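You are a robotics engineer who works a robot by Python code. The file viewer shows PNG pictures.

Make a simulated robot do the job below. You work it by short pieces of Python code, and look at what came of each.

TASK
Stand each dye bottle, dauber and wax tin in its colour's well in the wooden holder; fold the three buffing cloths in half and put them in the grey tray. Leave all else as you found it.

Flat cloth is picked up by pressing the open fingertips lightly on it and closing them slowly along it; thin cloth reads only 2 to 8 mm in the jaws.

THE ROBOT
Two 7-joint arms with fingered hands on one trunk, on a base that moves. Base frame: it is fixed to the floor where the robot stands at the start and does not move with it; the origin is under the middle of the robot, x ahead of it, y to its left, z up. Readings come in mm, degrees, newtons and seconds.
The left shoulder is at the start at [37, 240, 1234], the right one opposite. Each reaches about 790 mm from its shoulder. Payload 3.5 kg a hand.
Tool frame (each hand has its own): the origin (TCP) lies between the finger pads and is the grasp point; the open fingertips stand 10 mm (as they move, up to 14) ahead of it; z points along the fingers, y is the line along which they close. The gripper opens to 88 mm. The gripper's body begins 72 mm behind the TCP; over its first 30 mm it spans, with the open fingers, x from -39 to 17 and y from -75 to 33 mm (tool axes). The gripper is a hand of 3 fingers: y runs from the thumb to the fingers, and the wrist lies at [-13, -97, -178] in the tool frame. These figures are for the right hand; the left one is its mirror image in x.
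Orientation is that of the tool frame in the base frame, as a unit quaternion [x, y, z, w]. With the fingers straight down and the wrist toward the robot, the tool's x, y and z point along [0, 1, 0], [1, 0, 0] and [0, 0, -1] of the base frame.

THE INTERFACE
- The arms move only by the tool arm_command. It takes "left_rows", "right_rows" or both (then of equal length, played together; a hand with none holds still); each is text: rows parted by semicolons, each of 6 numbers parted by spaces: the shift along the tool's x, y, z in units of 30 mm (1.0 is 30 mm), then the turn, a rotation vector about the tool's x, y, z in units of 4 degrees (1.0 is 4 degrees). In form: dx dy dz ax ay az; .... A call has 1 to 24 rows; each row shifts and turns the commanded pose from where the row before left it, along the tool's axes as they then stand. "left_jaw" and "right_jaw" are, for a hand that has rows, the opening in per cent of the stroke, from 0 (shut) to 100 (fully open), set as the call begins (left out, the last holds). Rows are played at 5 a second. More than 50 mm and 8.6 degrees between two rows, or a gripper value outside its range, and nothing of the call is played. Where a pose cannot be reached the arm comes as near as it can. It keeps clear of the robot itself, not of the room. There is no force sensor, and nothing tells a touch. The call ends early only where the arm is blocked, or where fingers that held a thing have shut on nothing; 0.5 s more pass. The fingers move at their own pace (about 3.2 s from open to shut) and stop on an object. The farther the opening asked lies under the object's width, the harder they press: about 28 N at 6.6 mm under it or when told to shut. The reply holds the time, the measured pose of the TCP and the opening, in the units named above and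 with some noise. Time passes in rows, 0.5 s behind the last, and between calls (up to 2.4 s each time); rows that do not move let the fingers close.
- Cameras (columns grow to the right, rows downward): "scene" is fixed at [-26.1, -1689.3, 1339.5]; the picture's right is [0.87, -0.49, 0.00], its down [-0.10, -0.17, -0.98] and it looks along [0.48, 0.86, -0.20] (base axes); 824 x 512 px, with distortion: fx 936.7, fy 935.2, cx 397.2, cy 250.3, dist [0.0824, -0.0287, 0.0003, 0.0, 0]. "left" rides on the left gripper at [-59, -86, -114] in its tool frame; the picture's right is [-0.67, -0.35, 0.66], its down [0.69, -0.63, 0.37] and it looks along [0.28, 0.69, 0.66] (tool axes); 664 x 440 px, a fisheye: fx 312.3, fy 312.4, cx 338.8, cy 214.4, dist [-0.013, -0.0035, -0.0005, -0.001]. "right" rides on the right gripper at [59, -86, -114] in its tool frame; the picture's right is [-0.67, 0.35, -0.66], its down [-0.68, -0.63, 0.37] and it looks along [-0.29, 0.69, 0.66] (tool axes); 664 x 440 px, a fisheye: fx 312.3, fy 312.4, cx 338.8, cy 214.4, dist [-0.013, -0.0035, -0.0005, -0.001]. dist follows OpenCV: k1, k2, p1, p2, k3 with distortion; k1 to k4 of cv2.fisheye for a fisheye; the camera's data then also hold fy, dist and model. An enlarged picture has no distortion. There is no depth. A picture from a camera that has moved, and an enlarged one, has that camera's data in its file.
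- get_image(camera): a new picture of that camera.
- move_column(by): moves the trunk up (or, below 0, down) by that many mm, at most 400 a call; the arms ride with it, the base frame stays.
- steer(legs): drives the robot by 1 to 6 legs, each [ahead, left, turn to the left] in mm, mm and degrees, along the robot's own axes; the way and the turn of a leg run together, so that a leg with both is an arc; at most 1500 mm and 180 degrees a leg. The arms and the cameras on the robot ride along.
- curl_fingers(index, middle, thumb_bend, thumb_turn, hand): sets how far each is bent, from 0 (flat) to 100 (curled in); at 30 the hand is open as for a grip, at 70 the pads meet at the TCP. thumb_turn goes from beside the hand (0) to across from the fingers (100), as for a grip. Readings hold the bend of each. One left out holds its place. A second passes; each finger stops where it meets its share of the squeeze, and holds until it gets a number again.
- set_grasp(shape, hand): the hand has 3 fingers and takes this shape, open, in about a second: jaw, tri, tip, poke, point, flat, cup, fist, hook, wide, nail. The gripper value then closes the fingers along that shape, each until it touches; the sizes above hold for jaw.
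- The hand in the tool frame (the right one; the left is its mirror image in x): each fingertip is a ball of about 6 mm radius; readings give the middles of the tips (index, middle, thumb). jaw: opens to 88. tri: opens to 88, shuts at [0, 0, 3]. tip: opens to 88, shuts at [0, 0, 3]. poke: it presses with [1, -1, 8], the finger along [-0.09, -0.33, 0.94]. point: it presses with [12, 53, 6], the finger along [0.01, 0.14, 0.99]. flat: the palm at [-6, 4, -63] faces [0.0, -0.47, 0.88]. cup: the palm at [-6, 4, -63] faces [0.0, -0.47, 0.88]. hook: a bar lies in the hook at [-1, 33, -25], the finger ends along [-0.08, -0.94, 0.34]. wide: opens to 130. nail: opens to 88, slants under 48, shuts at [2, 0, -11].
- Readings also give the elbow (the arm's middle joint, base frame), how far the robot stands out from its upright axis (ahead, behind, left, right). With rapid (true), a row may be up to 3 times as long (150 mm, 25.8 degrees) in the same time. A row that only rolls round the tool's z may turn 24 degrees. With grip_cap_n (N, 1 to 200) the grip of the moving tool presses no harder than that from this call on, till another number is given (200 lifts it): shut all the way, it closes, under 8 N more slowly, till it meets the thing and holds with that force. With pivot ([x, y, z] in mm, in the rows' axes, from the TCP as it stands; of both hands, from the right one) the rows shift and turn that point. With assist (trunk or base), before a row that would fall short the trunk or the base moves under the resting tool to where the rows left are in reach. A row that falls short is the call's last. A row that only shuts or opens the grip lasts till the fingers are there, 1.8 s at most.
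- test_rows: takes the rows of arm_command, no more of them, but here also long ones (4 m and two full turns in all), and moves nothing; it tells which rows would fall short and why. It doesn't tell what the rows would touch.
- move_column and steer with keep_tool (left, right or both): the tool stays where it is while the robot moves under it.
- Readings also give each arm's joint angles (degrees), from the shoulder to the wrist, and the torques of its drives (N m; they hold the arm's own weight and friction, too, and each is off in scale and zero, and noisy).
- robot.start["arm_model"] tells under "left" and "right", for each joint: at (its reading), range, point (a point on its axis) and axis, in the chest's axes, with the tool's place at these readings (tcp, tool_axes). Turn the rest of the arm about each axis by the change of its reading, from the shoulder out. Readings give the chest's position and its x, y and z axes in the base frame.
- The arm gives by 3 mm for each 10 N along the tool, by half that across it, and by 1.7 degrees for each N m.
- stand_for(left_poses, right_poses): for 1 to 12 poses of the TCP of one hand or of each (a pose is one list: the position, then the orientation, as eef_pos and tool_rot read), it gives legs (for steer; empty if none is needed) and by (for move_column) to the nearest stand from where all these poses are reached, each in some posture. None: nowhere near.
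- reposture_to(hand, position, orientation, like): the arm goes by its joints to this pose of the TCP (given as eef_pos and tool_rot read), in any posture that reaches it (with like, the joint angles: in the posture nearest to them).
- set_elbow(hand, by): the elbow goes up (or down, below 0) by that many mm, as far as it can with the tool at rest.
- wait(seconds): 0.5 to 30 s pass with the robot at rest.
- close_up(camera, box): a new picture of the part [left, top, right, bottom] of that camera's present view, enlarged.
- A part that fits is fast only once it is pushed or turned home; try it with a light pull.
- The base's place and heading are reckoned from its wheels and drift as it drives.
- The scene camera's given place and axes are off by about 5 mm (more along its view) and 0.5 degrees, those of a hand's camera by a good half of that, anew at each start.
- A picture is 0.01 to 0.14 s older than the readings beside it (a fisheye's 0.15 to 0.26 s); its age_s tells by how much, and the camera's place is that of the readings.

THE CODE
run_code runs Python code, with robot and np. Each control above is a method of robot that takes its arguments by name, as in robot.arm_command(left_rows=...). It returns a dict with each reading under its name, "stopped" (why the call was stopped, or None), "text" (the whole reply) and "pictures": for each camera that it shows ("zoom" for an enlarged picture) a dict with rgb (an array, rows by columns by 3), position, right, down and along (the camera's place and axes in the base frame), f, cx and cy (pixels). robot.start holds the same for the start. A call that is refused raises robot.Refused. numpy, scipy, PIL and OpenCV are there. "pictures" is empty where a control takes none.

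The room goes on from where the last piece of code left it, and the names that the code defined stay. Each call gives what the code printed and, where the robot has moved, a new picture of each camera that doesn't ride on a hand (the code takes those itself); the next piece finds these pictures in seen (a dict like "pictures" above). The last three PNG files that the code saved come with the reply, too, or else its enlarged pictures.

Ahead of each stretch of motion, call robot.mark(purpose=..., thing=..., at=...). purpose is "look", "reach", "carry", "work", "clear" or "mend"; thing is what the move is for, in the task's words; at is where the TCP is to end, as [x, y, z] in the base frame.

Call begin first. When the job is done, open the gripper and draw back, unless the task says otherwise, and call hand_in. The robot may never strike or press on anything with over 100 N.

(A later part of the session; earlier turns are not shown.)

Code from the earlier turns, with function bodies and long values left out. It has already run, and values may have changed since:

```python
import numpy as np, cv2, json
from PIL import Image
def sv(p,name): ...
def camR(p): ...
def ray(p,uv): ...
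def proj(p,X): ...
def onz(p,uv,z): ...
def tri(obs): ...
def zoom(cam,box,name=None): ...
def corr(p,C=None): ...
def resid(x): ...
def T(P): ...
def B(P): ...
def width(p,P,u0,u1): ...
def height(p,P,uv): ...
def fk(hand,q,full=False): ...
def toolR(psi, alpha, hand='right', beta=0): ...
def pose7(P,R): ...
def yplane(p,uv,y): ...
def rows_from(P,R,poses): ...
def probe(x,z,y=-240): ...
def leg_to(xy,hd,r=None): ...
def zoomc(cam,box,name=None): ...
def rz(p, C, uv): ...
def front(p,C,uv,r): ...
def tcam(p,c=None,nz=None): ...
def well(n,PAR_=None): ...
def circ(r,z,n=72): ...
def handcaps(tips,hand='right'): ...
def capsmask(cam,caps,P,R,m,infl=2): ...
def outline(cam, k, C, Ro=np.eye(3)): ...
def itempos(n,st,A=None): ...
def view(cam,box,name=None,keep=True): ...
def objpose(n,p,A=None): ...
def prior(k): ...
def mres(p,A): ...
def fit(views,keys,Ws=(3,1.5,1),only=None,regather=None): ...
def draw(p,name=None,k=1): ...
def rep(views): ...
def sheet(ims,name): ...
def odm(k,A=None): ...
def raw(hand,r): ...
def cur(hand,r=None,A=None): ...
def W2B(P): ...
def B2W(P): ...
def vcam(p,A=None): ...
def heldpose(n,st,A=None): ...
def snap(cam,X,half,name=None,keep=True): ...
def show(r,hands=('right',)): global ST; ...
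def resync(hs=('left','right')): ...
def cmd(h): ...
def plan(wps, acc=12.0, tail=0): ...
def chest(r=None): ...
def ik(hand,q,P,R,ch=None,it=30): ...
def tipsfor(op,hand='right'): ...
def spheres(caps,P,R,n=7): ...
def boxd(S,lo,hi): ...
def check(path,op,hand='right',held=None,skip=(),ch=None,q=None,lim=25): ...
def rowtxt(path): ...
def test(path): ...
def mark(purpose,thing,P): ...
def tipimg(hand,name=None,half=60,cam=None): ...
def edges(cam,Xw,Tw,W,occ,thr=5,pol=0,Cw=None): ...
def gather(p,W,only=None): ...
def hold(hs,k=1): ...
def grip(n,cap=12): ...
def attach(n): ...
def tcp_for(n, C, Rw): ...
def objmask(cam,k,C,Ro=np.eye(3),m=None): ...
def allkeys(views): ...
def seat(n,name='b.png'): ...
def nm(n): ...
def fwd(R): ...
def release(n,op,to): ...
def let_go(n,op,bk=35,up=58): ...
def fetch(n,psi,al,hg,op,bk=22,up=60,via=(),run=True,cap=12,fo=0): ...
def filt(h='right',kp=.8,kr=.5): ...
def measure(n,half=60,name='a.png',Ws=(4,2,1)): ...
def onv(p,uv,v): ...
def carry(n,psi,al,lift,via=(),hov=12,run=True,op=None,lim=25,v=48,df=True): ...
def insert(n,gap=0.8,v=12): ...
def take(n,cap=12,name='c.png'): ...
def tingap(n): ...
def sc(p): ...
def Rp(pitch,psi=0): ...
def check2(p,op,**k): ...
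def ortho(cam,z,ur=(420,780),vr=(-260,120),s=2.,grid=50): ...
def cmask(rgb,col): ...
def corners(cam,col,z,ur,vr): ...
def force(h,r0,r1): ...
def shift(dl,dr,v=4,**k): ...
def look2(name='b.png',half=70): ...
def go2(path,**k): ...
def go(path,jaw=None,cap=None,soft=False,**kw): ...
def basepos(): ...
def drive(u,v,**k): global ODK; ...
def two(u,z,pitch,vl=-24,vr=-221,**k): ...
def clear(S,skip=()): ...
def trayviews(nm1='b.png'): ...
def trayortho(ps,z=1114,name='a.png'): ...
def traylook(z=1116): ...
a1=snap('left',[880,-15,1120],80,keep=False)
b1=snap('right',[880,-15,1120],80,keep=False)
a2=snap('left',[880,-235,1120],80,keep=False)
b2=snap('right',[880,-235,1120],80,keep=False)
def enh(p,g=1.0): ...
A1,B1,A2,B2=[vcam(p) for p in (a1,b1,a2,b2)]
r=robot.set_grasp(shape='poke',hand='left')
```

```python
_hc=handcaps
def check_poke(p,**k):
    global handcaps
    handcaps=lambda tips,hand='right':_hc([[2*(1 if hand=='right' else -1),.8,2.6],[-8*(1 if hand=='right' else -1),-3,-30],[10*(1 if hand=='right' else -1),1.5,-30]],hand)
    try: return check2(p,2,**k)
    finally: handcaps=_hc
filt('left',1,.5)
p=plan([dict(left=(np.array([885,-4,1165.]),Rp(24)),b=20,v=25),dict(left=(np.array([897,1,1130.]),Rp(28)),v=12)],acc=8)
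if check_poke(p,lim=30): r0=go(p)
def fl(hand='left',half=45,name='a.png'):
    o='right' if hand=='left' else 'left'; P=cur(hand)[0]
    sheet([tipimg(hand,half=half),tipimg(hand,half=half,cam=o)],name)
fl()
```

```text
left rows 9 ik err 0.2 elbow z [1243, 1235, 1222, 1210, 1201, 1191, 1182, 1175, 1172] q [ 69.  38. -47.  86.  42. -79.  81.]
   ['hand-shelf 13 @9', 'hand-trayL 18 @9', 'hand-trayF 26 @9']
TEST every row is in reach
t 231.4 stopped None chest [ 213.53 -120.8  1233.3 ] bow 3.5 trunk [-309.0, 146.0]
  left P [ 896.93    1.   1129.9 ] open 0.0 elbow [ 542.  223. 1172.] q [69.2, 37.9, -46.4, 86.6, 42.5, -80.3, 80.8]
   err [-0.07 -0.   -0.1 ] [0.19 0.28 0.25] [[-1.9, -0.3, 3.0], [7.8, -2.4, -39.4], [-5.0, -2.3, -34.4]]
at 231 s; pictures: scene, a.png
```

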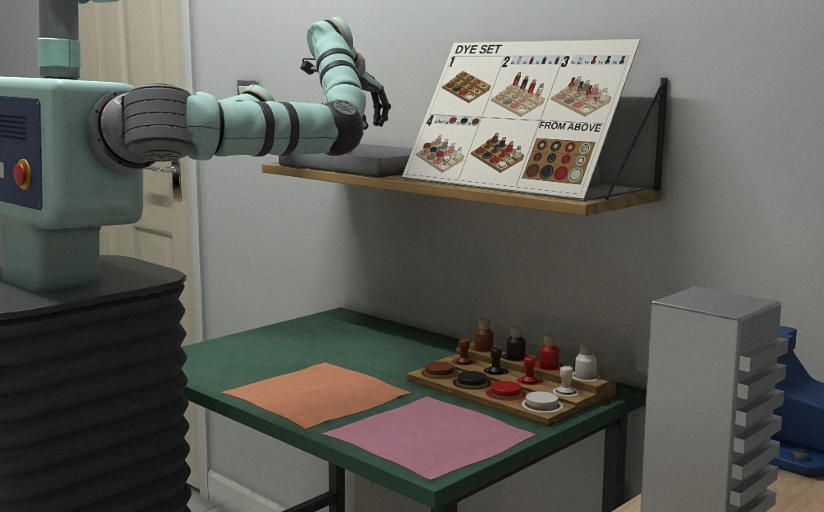

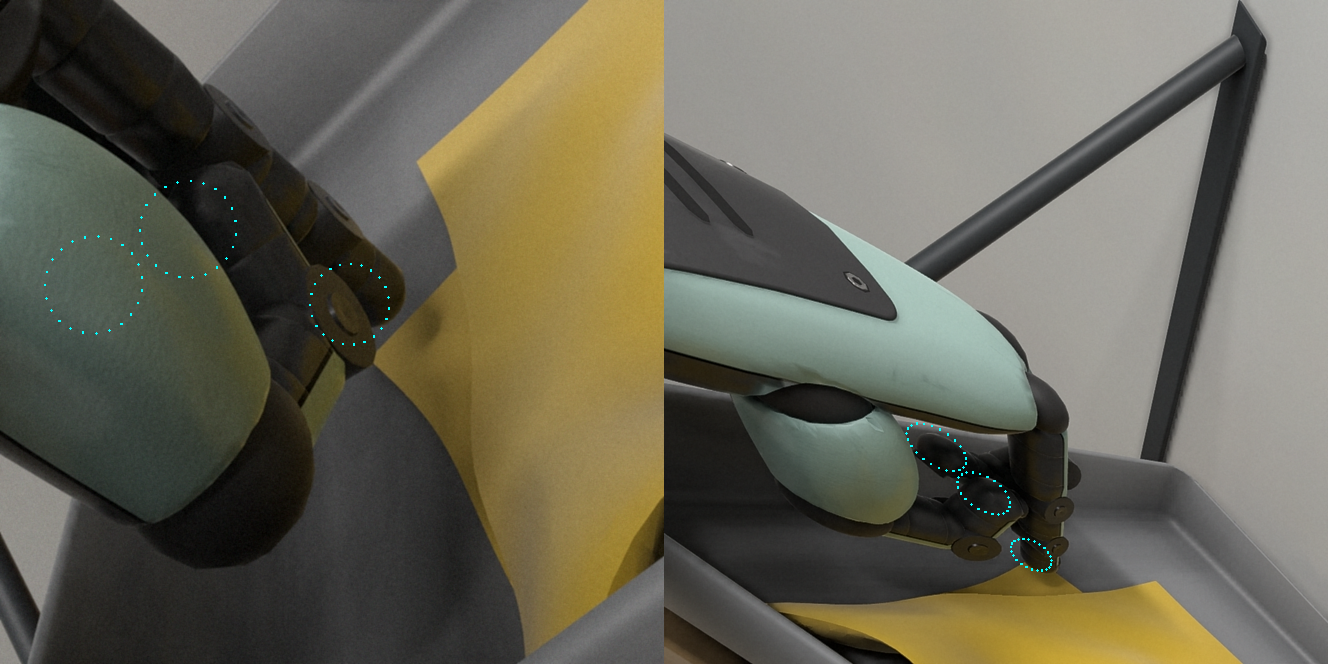

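```python
r1=shift([-2.5,1,-9.5],None,v=5); print(force('left',r0,r1)); fl()
```

```text
t 232.0 stopped None chest [ 213.15 -121.01 1233.3 ] bow 3.5 trunk [-309.0, 146.0]
  left P [ 893.96    1.55 1121.8 ] open 0.0 elbow [ 539.  226. 1166.] q [67.7, 38.0, -46.5, 87.7, 40.9, -79.5, 81.6]
   err [-0.54 -0.45  1.3 ] [-0.24 -0.08  0.08] [[-1.7, 1.5, 2.9], [7.8, -2.4, -39.4], [-5.0, -2.3, -34.4]]
[ 4.02 -2.98  2.11]
at 232 s; pictures: scene, a.png
```

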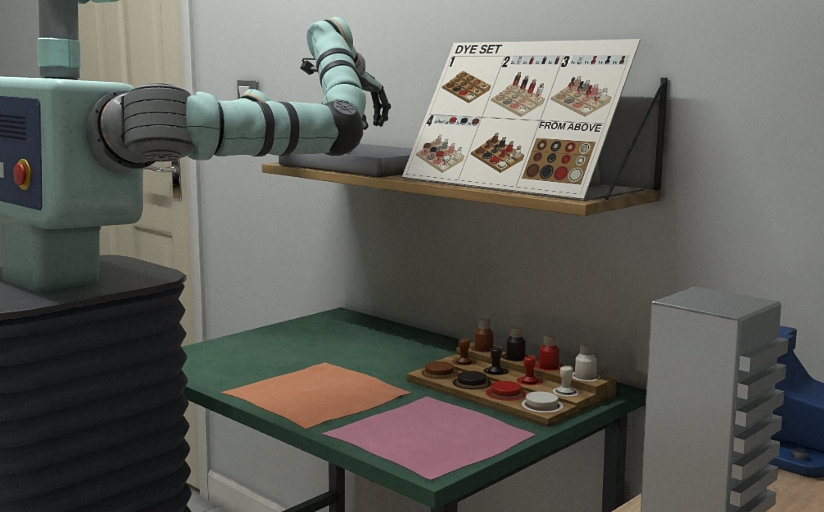

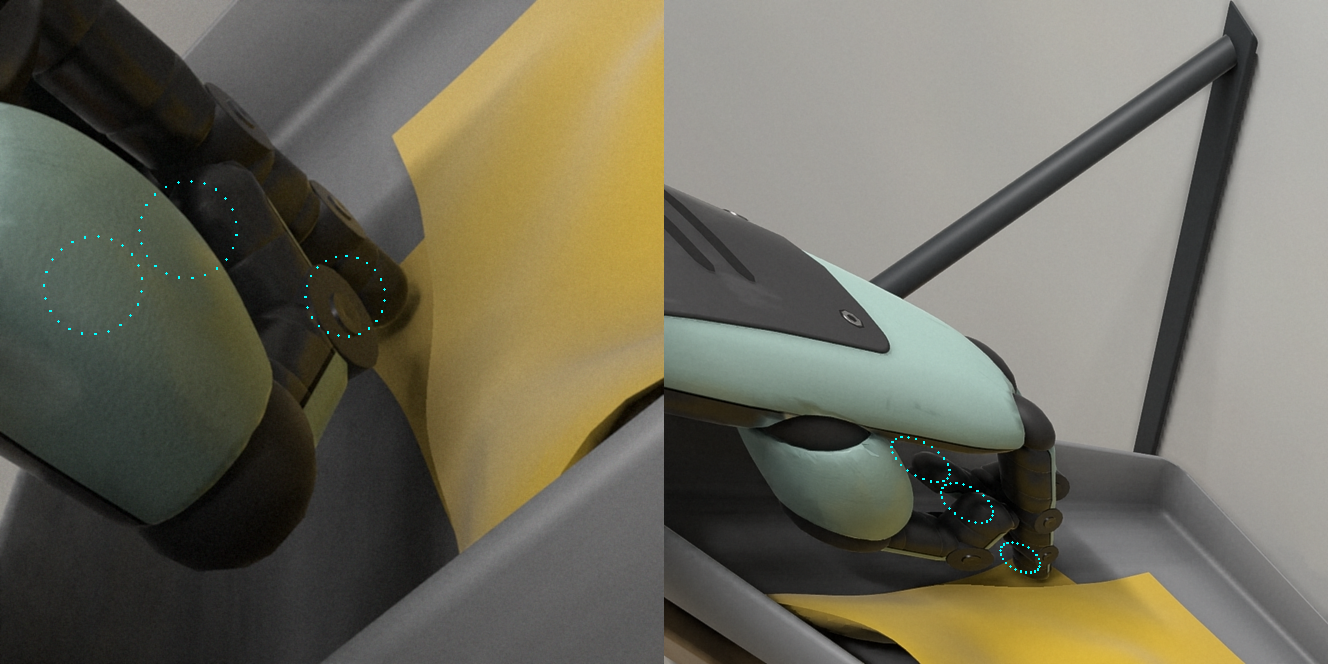

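```python
P,R=cmd('left')
r2=go(plan([dict(left=(P+[0,0,-1.2],R),v=3,b=1),dict(left=(P+[22,-1,-1.2],R),v=5)],acc=4)); print(force('left',r0,r2))
def rlook(z=1114):
    b=snap('right',[905,-135,1115],150,keep=False); a=snap('left',cur('left')[0]+[10,-30,0],80,keep=False); c=snap('right',[900,-20,1115],70,keep=False)
    sheet([enh(a),enh(c)],'b.png'); trayortho([a,b],z); return a,b
a_,b_=rlook()
```

```text
t 233.5 stopped None chest [ 211.07 -121.02 1233.3 ] bow 3.4 trunk [-309.0, 146.0]
  left P [ 913.74    0.77 1122.2 ] open 0.0 elbow [ 546.  213. 1172.] q [69.8, 36.0, -47.1, 80.7, 40.1, -74.8, 78.3]
   err [-2.76 -0.23  2.9 ] [-0.24 -0.08  0.08] [[-1.8, -3.0, 0.6], [7.8, -2.4, -39.4], [-5.0, -2.3, -34.4]]
[-4.32  0.08  5.5 ]
at 234 s; pictures: scene, b.png, a.png
```

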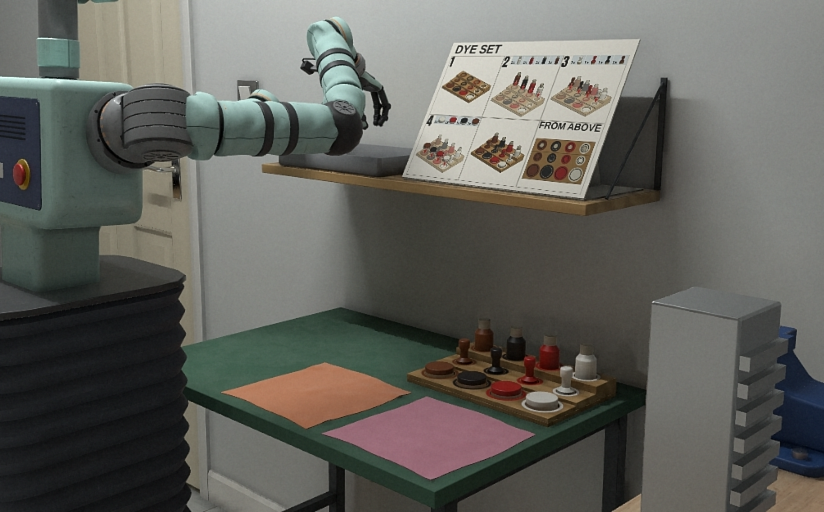

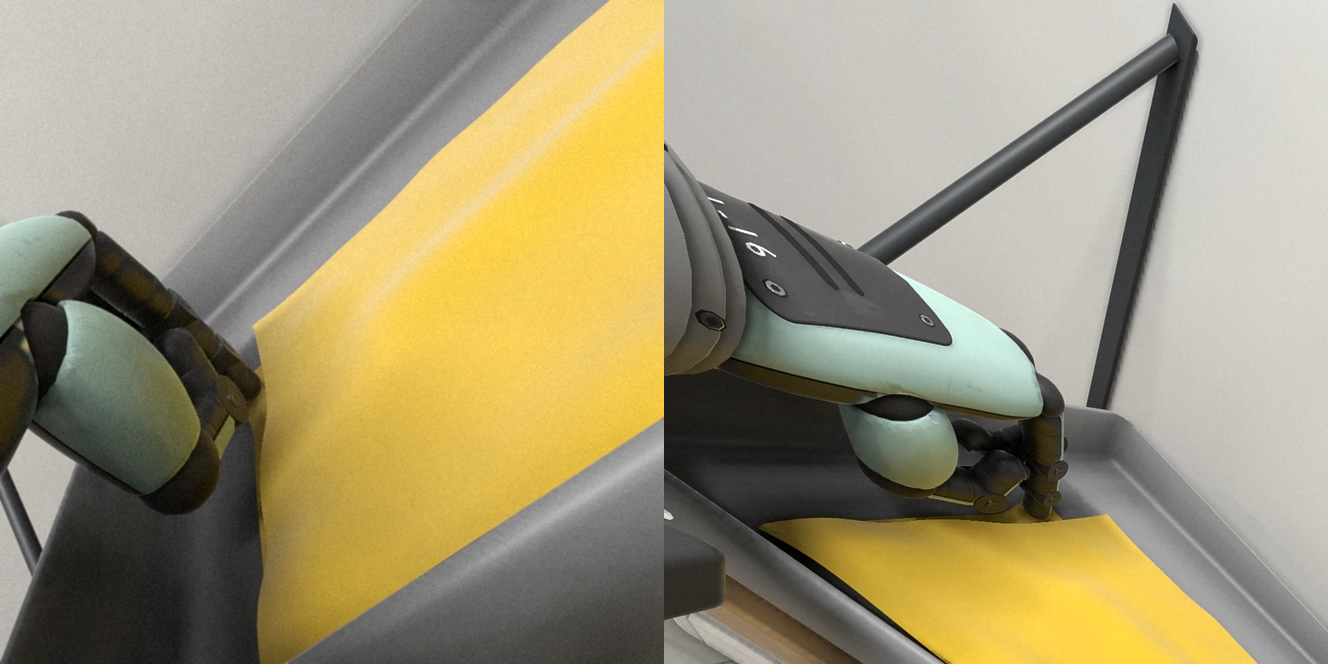

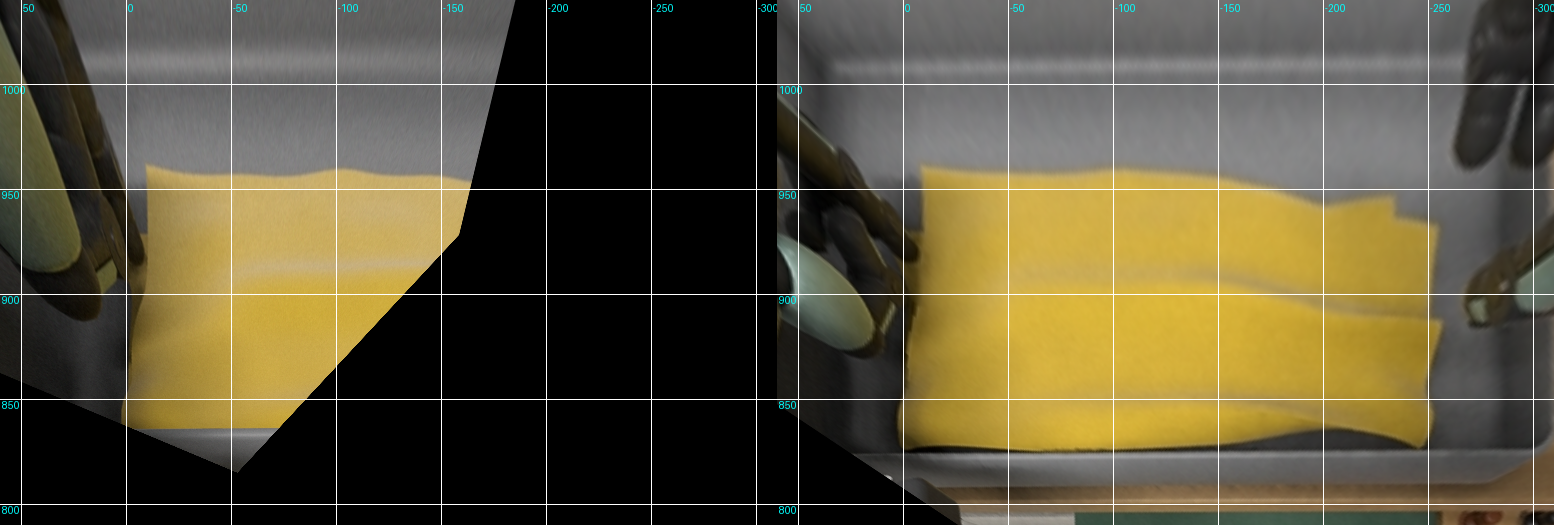

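```python
P,R=cmd('left')
r2=go(plan([dict(left=(P+[20,0,.4],R),v=5)],acc=4)); print(force('left',r0,r2))
a_,b_=rlook()
```

```text
t 235.5 stopped None chest [ 210.9  -120.87 1233.3 ] bow 3.4 trunk [-309.0, 146.0]
  left P [ 934.      1.31 1122.8 ] open 0.0 elbow [ 551.  200. 1178.] q [72.1, 34.0, -47.6, 73.7, 39.6, -70.2, 74.9]
   err [-2.5   0.31  3.1 ] [-0.24 -0.08  0.08] [[-4.4, -10.5, -2.4], [7.8, -2.4, -39.4], [-4.1, -2.8, -33.6]]
[-0.88  0.28  4.68]
at 236 s; pictures: scene, b.png, a.png
```

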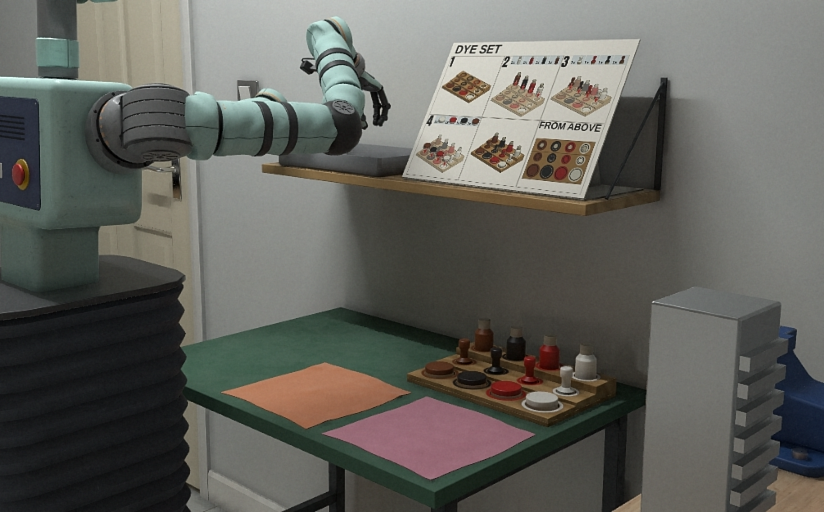

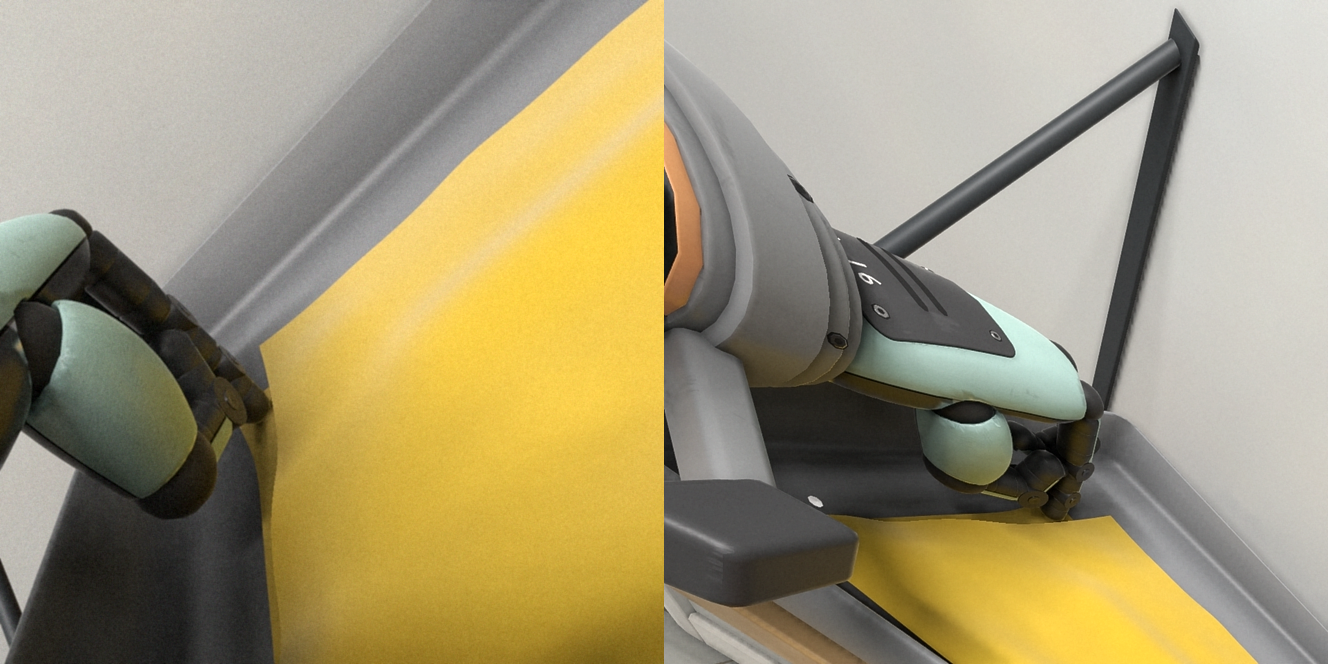

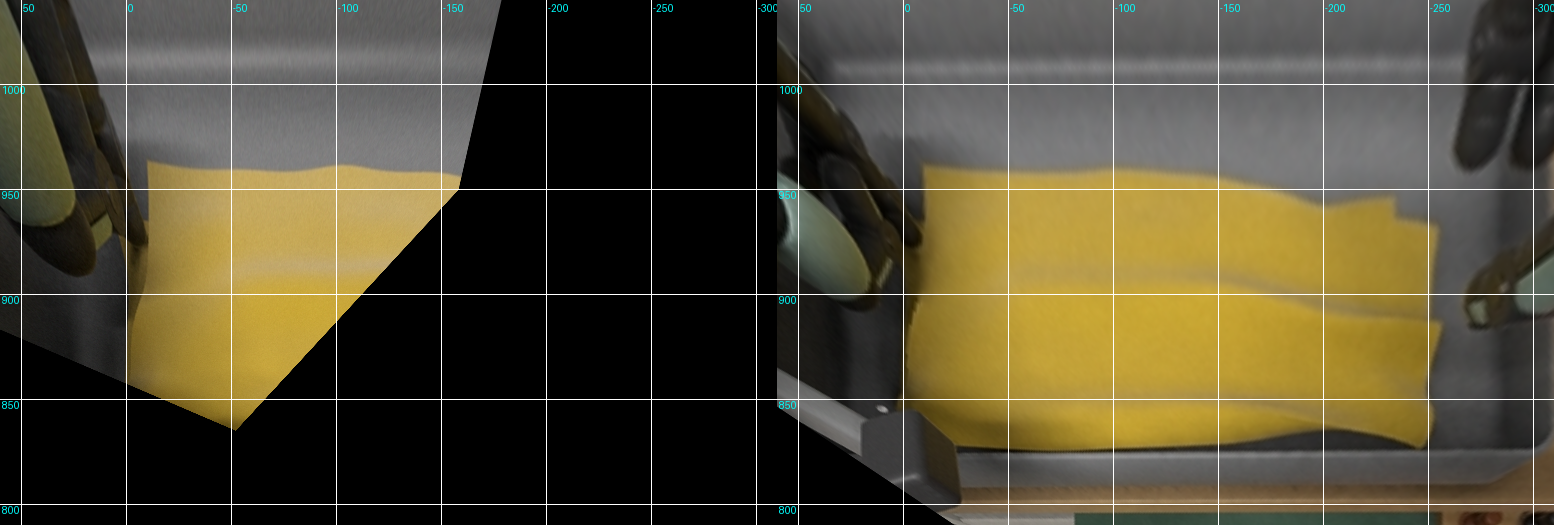

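```python
P,R=cmd('left')
r2=go(plan([dict(left=(P+[2,0,1.6],R),v=2,b=1),dict(left=(P+[12,0,1.8],R),v=4)],acc=4)); print(force('left',r0,r2))
a_,b_=rlook()
```

```text
t 236.7 stopped None chest [ 213.22 -121.13 1233.2 ] bow 3.5 trunk [-309.0, 146.0]
  left P [ 947.98    0.66 1122.2 ] open 0.0 elbow [ 555.  191. 1183.] q [73.5, 32.6, -47.9, 69.3, 39.3, -67.4, 72.9]
   err [-0.52 -0.34  0.7 ] [-0.15 -0.01  0.1 ] [[-2.0, -3.4, 0.6], [7.8, -2.4, -39.4], [-5.4, -1.6, -33.8]]
[ 3.77 -1.54 -0.41]
at 237 s; pictures: scene, b.png, a.png
```

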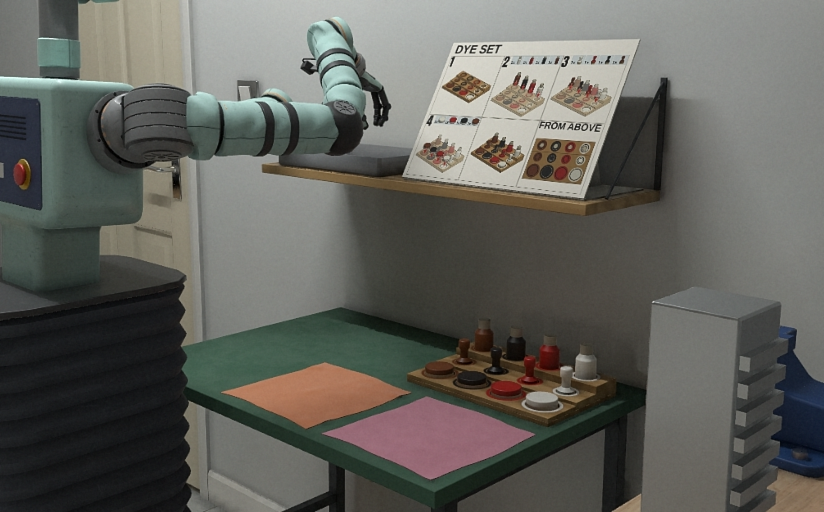

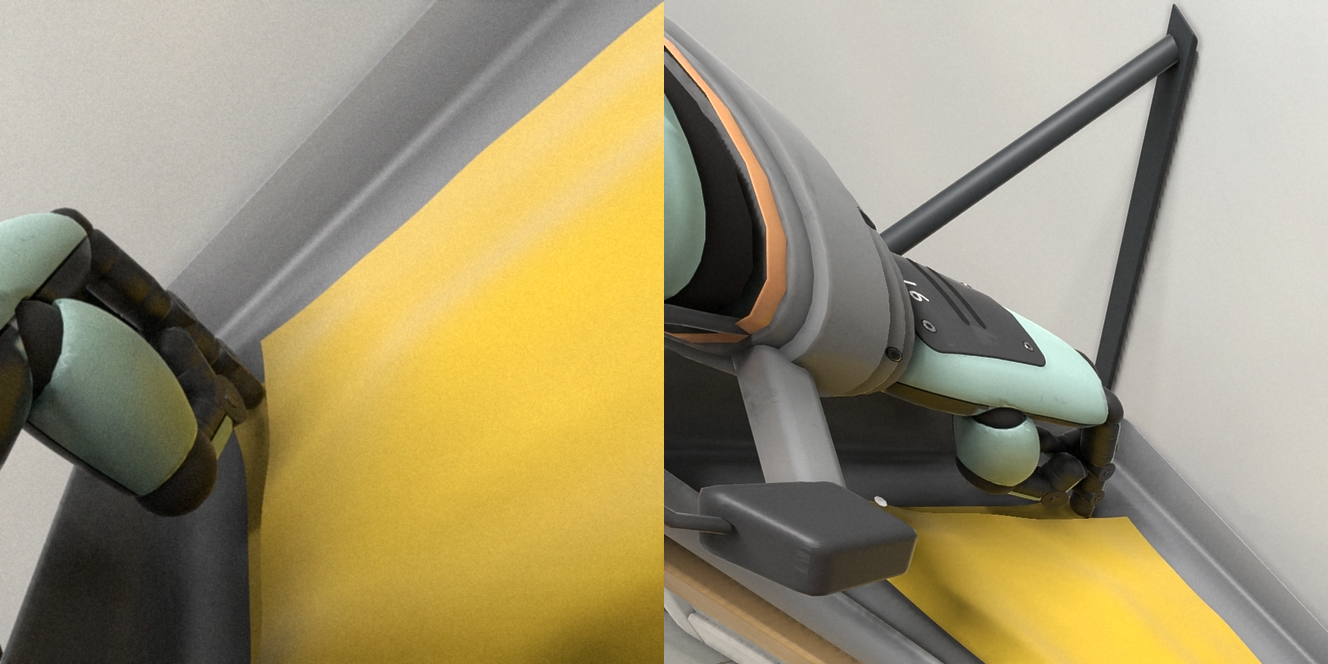

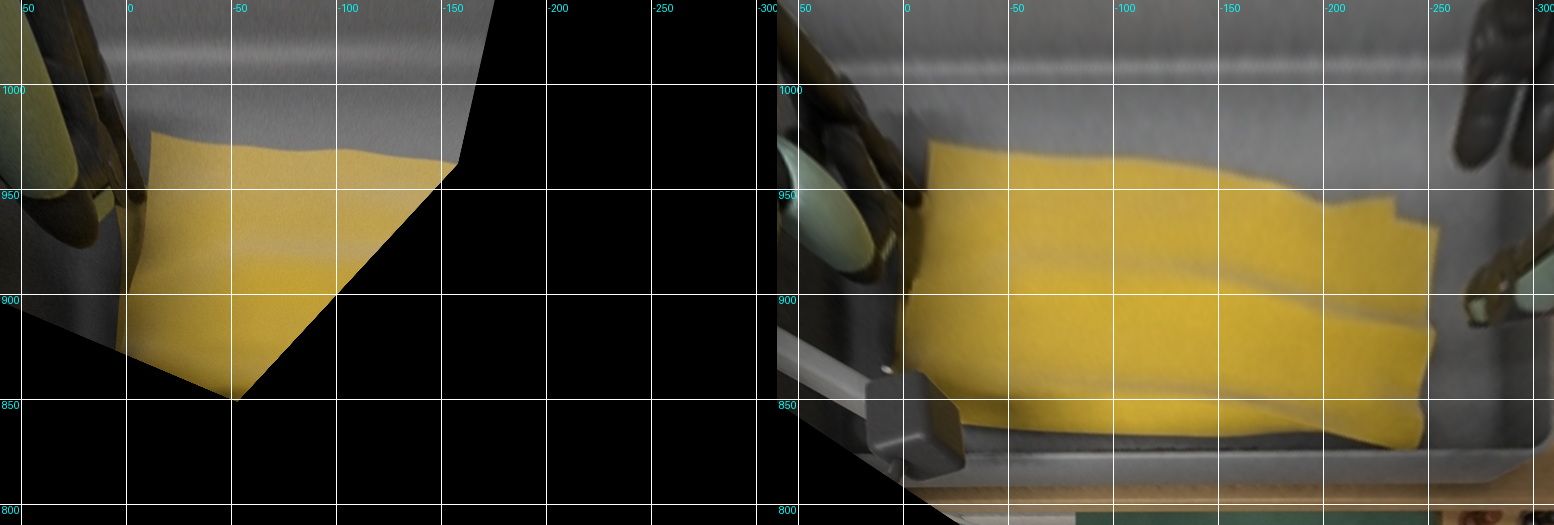

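```python
filt('left',.8,.3); P,R=cmd('left')
p=plan([dict(left=(P+[-2,0,18],R),v=10,b=8),dict(left=(np.array([904,-24,1140.]),Rp(17)),v=20,b=8),dict(left=(np.array([903,-24,1129.]),Rp(17)),v=6)],acc=8)
if check_poke(p,lim=30): r0=go(p)
filt('left',.8,.3); P,R=cmd('left')
r1=go(plan([dict(left=(np.r_[P[:2],1122.8],R),v=3)],acc=4)); print(force('left',r0,r1))
fl()
```

```text
left rows 9 ik err 0.3 elbow z [1185, 1189, 1191, 1192, 1194, 1196, 1197, 1195, 1192] q [ 76.  32. -46.  74.  55. -85.  75.]
   ['hand-shelf 7 @1', 'hand-trayL 16 @1', 'hand-trayF 20 @1']
TEST every row is in reach
t 238.9 stopped None chest [ 213.47 -120.99 1234.1 ] bow 3.5 trunk [-309.0, 146.0]
  left P [ 903.4   -23.92 1127.8 ] open 0.0 elbow [ 559.  186. 1196.] q [75.8, 32.2, -46.6, 74.8, 55.4, -85.1, 76.0]
   err [ 0.4   0.08 -1.2 ] [-0.05 -0.01 -0.01] [[-2.3, 1.2, 3.0], [7.8, -2.4, -39.4], [-5.4, -1.6, -33.8]]
t 239.8 stopped None chest [ 213.13 -121.1  1234.1 ] bow 3.5 trunk [-309.0, 146.0]
  left P [ 903.37  -24.01 1123.5 ] open 0.0 elbow [ 559.  186. 1193.] q [75.4, 32.1, -46.7, 74.7, 54.8, -84.6, 76.0]
   err [ 0.05 -0.08  0.7 ] [-0.03 -0.   -0.01] [[-2.3, 1.2, 3.0], [7.8, -2.4, -39.4], [-5.4, -1.6, -33.8]]
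[-3.64  1.67  1.55]
at 240 s; pictures: scene, a.png
```

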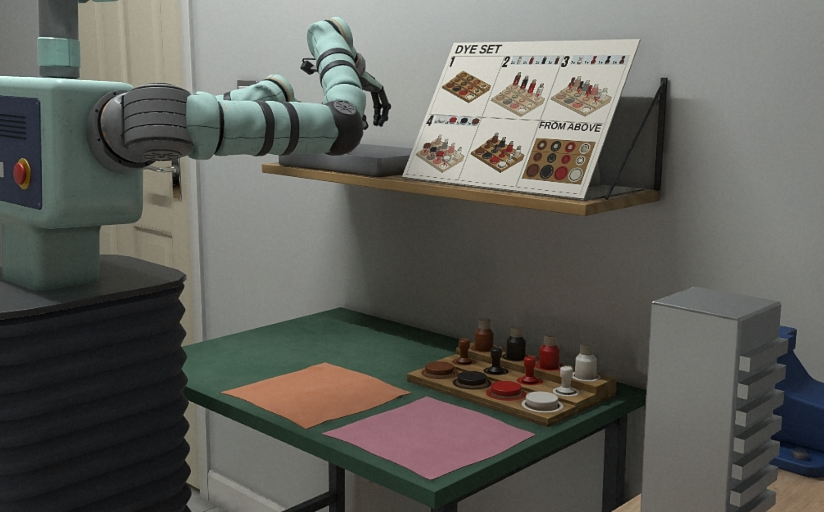

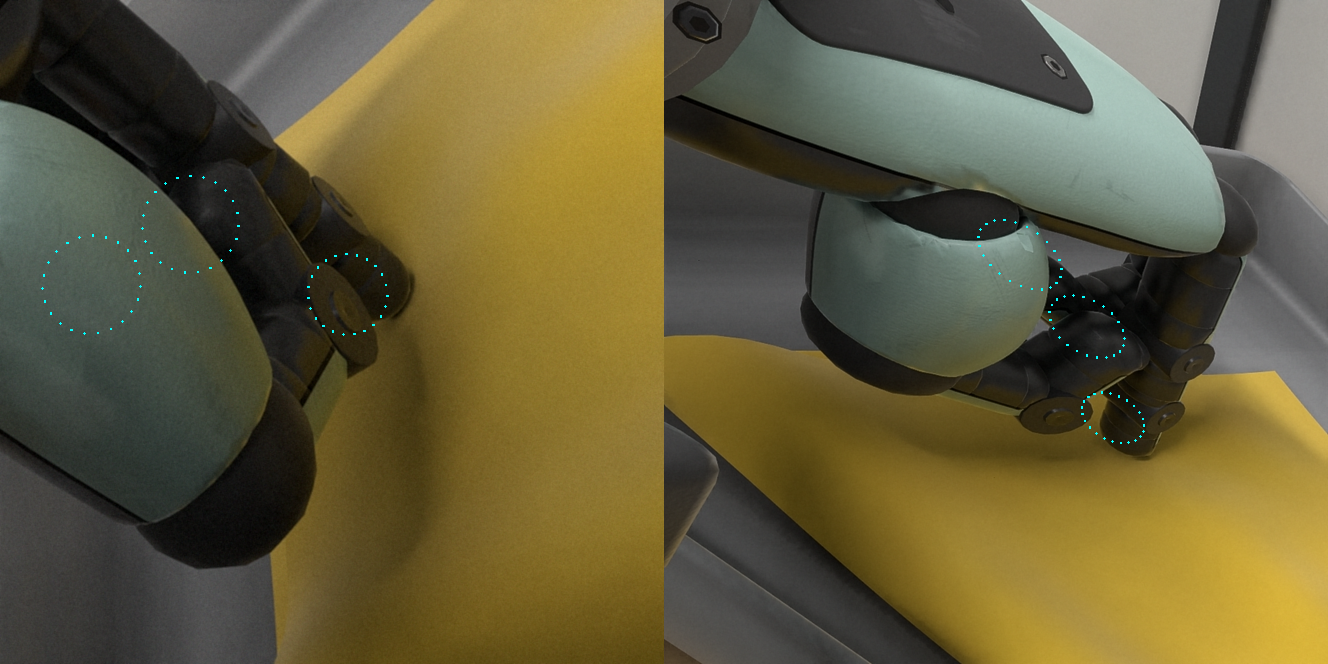

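```python
P,R=cmd('left')
r2=go(plan([dict(left=(P+[-1,0,-.6],R),v=3,b=1),dict(left=(P+[-21,6,-.6],R),v=5)],acc=4)); print(force('left',r0,r2))
a_,b_=rlook()
```

```text
t 241.3 stopped None chest [ 213.28 -120.94 1234.1 ] bow 3.5 trunk [-309.0, 146.0]
  left P [ 882.43  -17.58 1123.2 ] open 0.0 elbow [ 552.  203. 1186.] q [72.8, 34.8, -45.8, 82.3, 56.0, -89.0, 79.6]
   err [0.11 0.35 1.  ] [-0.12 -0.07 -0.02] [[-1.8, -0.6, 1.0], [7.8, -2.4, -39.4], [-5.1, -2.6, -34.1]]
[-2.23  1.75  2.88]
at 242 s; pictures: scene, b.png, a.png
```

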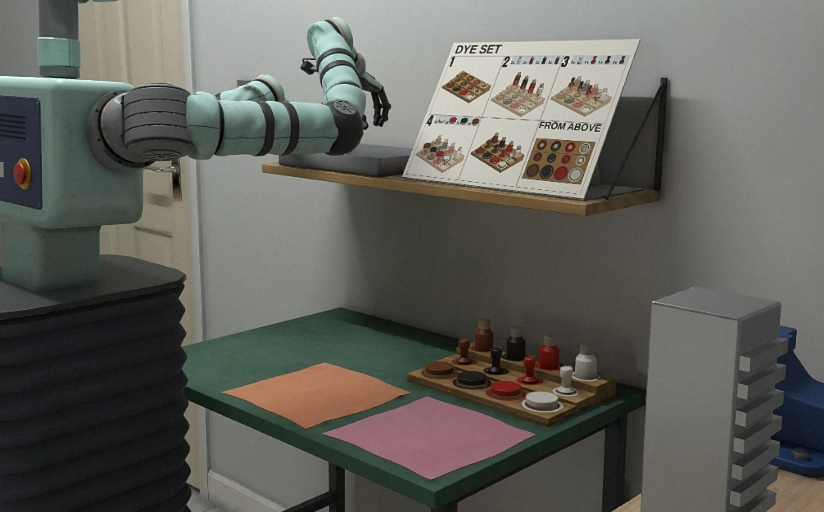

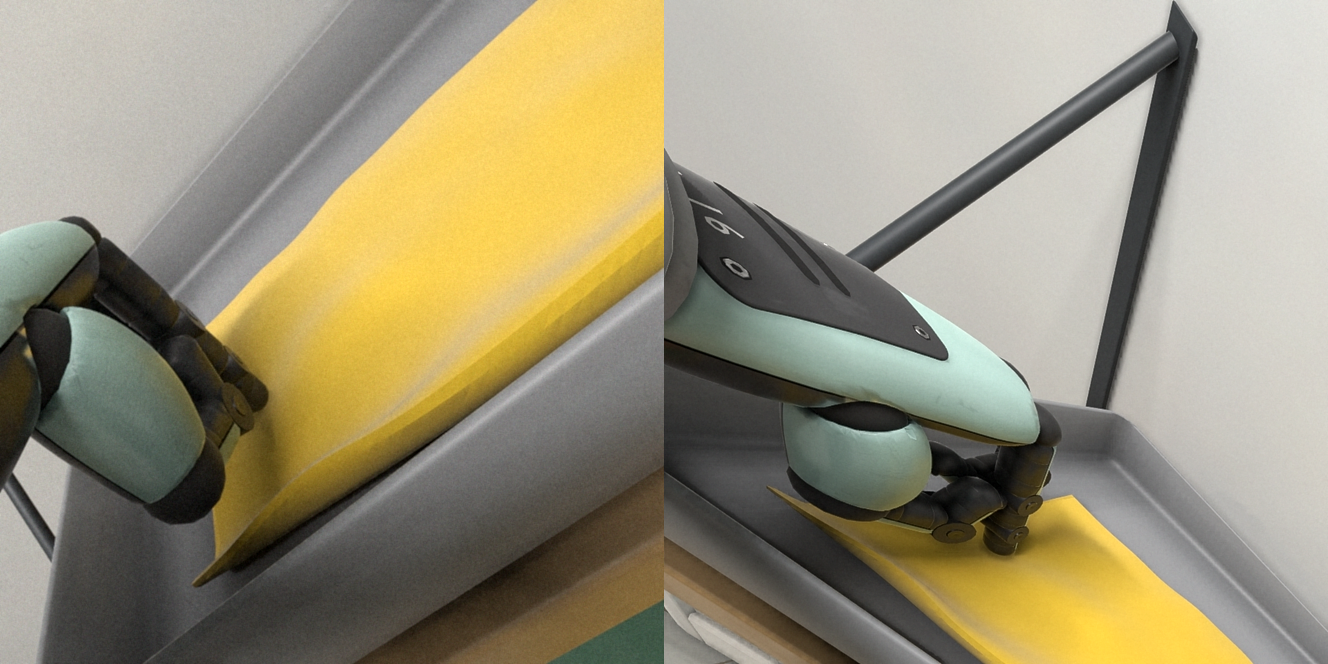

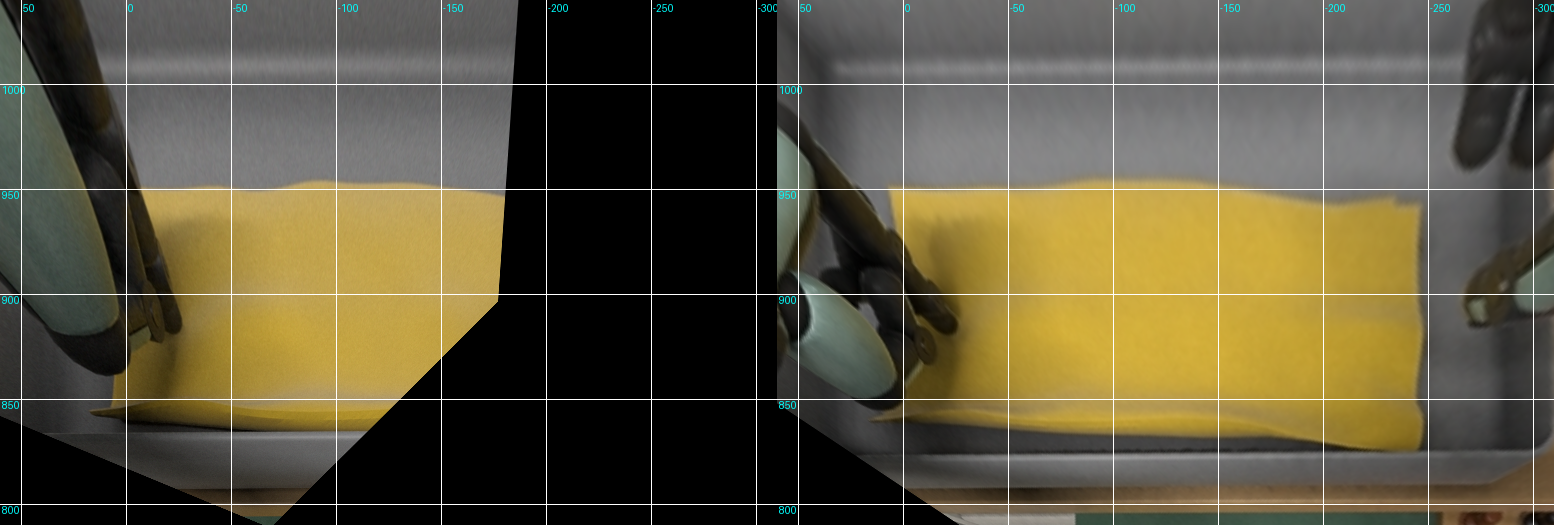

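```python
import inspect
print(cur('left'),cur('right'))
print(basepos())
```

```text
(array([ 882.43,  -17.58, 1123.2 ]), array([[ 0.  ,  0.96,  0.29],
       [ 1.  ,  0.  , -0.  ],
       [-0.  ,  0.29, -0.96]])) (array([ 844.51, -224.35, 1214.4 ]), array([[ 0.  ,  0.99,  0.14],
       [ 1.  ,  0.  , -0.  ],
       [-0.  ,  0.14, -0.99]]))
[ 219.94 -119.55    0.  ]
at 242 s; pictures: none, as the robot has not moved
```

```python
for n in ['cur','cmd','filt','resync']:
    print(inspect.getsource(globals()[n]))
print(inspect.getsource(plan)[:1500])
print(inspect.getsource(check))
a,b=traylook()
s=snap('scene',[905,-124,1130],200,keep=False); Image.fromarray(s['rgb']).save('c.png')
```

```text
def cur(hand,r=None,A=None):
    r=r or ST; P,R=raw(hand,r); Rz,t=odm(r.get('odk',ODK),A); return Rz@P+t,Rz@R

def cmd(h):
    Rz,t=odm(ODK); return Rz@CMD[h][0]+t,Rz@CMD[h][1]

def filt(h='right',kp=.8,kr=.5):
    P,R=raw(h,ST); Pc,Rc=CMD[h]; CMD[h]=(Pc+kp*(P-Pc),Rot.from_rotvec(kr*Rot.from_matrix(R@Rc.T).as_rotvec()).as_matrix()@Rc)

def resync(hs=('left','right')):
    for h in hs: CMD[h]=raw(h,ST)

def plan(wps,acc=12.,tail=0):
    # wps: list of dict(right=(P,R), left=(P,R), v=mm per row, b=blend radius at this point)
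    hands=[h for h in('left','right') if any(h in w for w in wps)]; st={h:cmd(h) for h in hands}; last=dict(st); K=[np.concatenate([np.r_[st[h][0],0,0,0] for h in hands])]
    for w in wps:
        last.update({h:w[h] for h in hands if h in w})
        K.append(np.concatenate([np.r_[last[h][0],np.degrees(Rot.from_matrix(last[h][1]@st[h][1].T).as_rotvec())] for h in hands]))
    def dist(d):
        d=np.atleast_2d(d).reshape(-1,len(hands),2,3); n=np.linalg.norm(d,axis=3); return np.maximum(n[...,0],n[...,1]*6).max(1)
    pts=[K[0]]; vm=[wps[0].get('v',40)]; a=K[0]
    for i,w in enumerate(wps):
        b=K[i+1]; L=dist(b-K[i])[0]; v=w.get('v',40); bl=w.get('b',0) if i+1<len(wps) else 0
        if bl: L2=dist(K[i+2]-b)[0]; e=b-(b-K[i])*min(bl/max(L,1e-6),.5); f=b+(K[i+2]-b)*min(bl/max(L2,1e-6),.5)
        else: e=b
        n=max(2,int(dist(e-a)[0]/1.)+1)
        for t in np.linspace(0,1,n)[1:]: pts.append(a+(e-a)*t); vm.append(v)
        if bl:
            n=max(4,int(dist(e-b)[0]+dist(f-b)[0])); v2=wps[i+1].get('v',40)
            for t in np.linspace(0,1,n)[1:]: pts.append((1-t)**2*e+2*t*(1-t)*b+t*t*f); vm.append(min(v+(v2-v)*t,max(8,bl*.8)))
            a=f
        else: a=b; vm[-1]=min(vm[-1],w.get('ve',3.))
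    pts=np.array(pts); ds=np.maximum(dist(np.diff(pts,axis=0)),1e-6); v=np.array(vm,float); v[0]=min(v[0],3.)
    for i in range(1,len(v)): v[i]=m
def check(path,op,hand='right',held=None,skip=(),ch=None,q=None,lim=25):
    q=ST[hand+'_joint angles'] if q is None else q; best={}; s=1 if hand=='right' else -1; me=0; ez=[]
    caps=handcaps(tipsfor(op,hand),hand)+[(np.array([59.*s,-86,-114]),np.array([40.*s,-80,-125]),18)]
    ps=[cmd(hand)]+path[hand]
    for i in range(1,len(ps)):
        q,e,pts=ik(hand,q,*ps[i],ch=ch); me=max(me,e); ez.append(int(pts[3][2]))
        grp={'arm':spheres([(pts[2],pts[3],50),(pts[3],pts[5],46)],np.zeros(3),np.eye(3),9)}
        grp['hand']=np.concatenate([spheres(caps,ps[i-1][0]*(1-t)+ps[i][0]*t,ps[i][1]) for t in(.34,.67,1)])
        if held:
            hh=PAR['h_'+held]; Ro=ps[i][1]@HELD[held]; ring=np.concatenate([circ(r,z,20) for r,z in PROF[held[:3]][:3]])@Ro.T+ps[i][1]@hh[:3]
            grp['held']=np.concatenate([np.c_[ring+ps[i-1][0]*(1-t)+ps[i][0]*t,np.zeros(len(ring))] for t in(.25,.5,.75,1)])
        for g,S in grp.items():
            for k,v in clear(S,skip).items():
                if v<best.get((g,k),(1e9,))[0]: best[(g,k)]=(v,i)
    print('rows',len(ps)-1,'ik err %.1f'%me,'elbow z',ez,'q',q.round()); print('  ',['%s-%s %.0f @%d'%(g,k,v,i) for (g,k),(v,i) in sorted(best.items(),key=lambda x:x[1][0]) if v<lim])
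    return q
at 242 s; pictures: b.png, a.png, c.png
```

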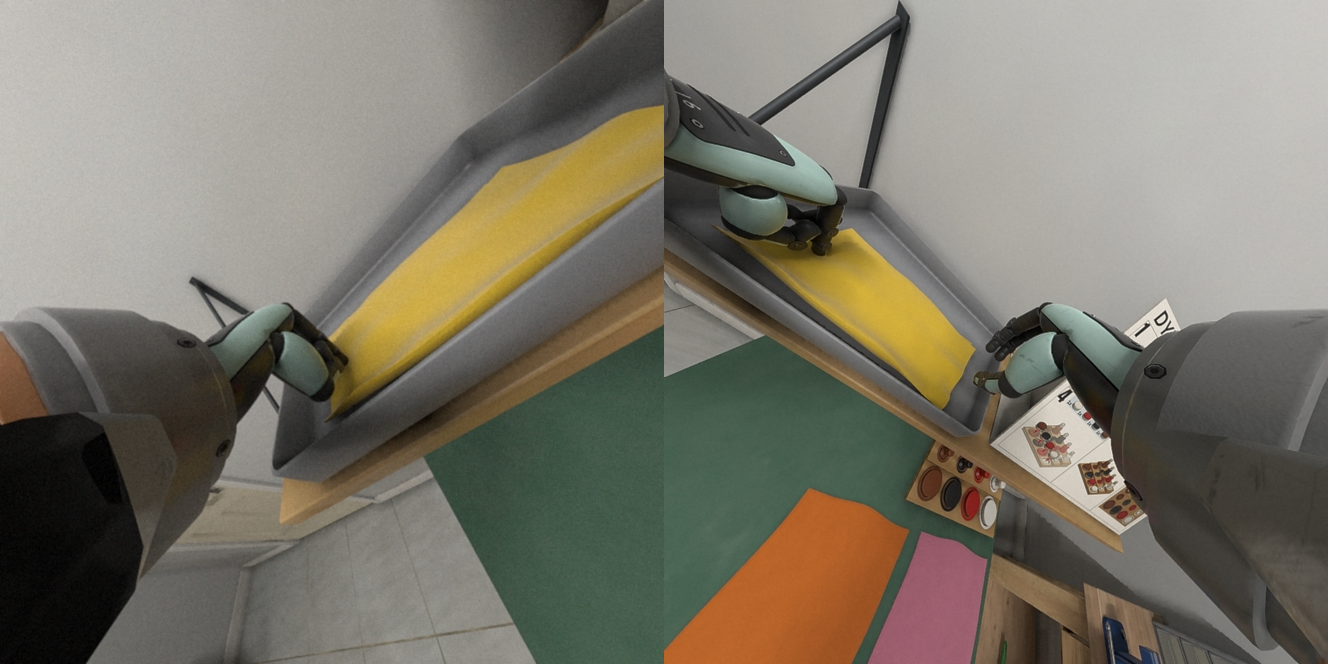

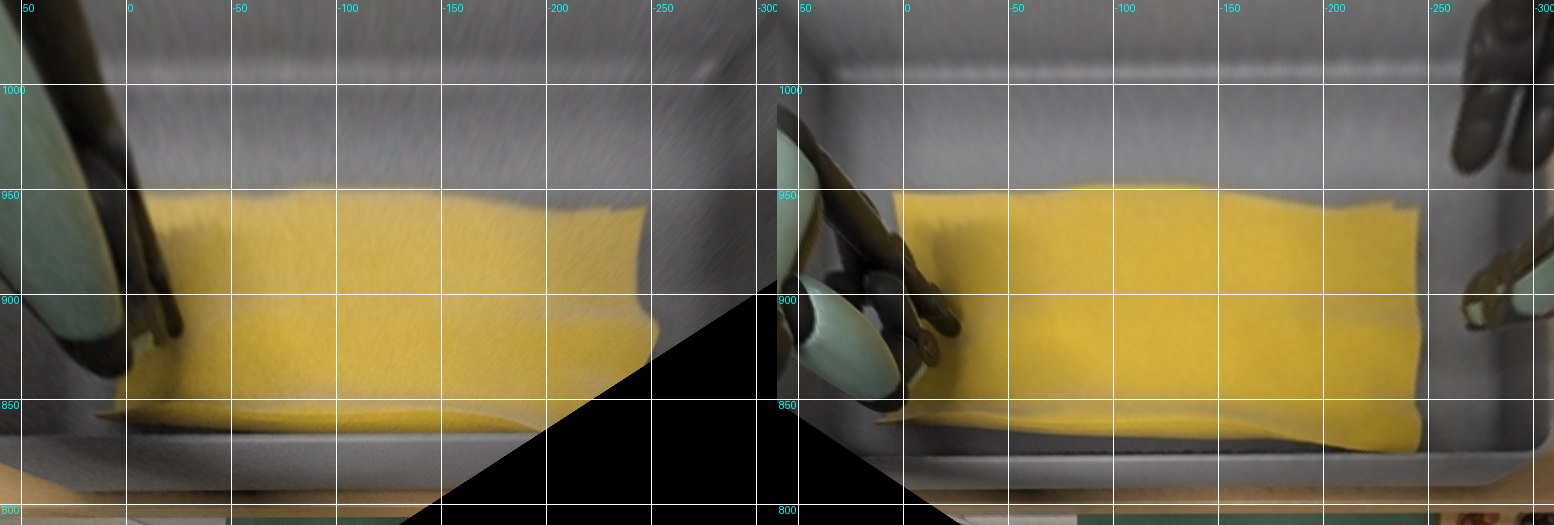

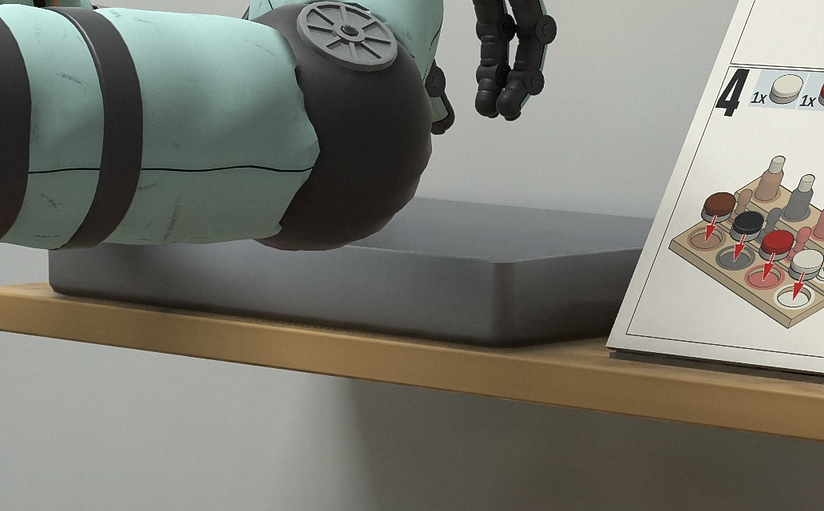

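```python
p=plan([dict(left=(np.array([880.,-18,1150]),Rp(17)),v=14,b=15),dict(left=(np.array([845.,-24,1215]),Rp(12)),v=30)],acc=9)
check_poke(p)
mark('clear','yellow buffing cloth',[845,-24,1215]); go(p)
a,b=traylook()
```

```text
left rows 8 ik err 0.2 elbow z [1187, 1193, 1199, 1205, 1213, 1224, 1233, 1237] q [  82.   36.  -41.   84.   75. -108.   84.]
   ['hand-shelf 7 @1', 'hand-trayF 22 @1']
TEST every row is in reach
t 243.4 stopped None chest [ 213.44 -121.09 1233.3 ] bow 3.5 trunk [-309.0, 146.0]
  left P [ 844.74  -24.28 1215.5 ] open 0.0 elbow [ 561.  197. 1242.] q [83.0, 36.9, -41.9, 84.8, 76.0, -108.1, 85.3]
   err [-0.26 -0.28  0.5 ] [ 0.1   0.01 -0.09] [[-1.8, -0.6, 1.0], [7.8, -2.4, -39.4], [-5.1, -2.6, -34.1]]
at 243 s; pictures: scene, b.png, a.png
```

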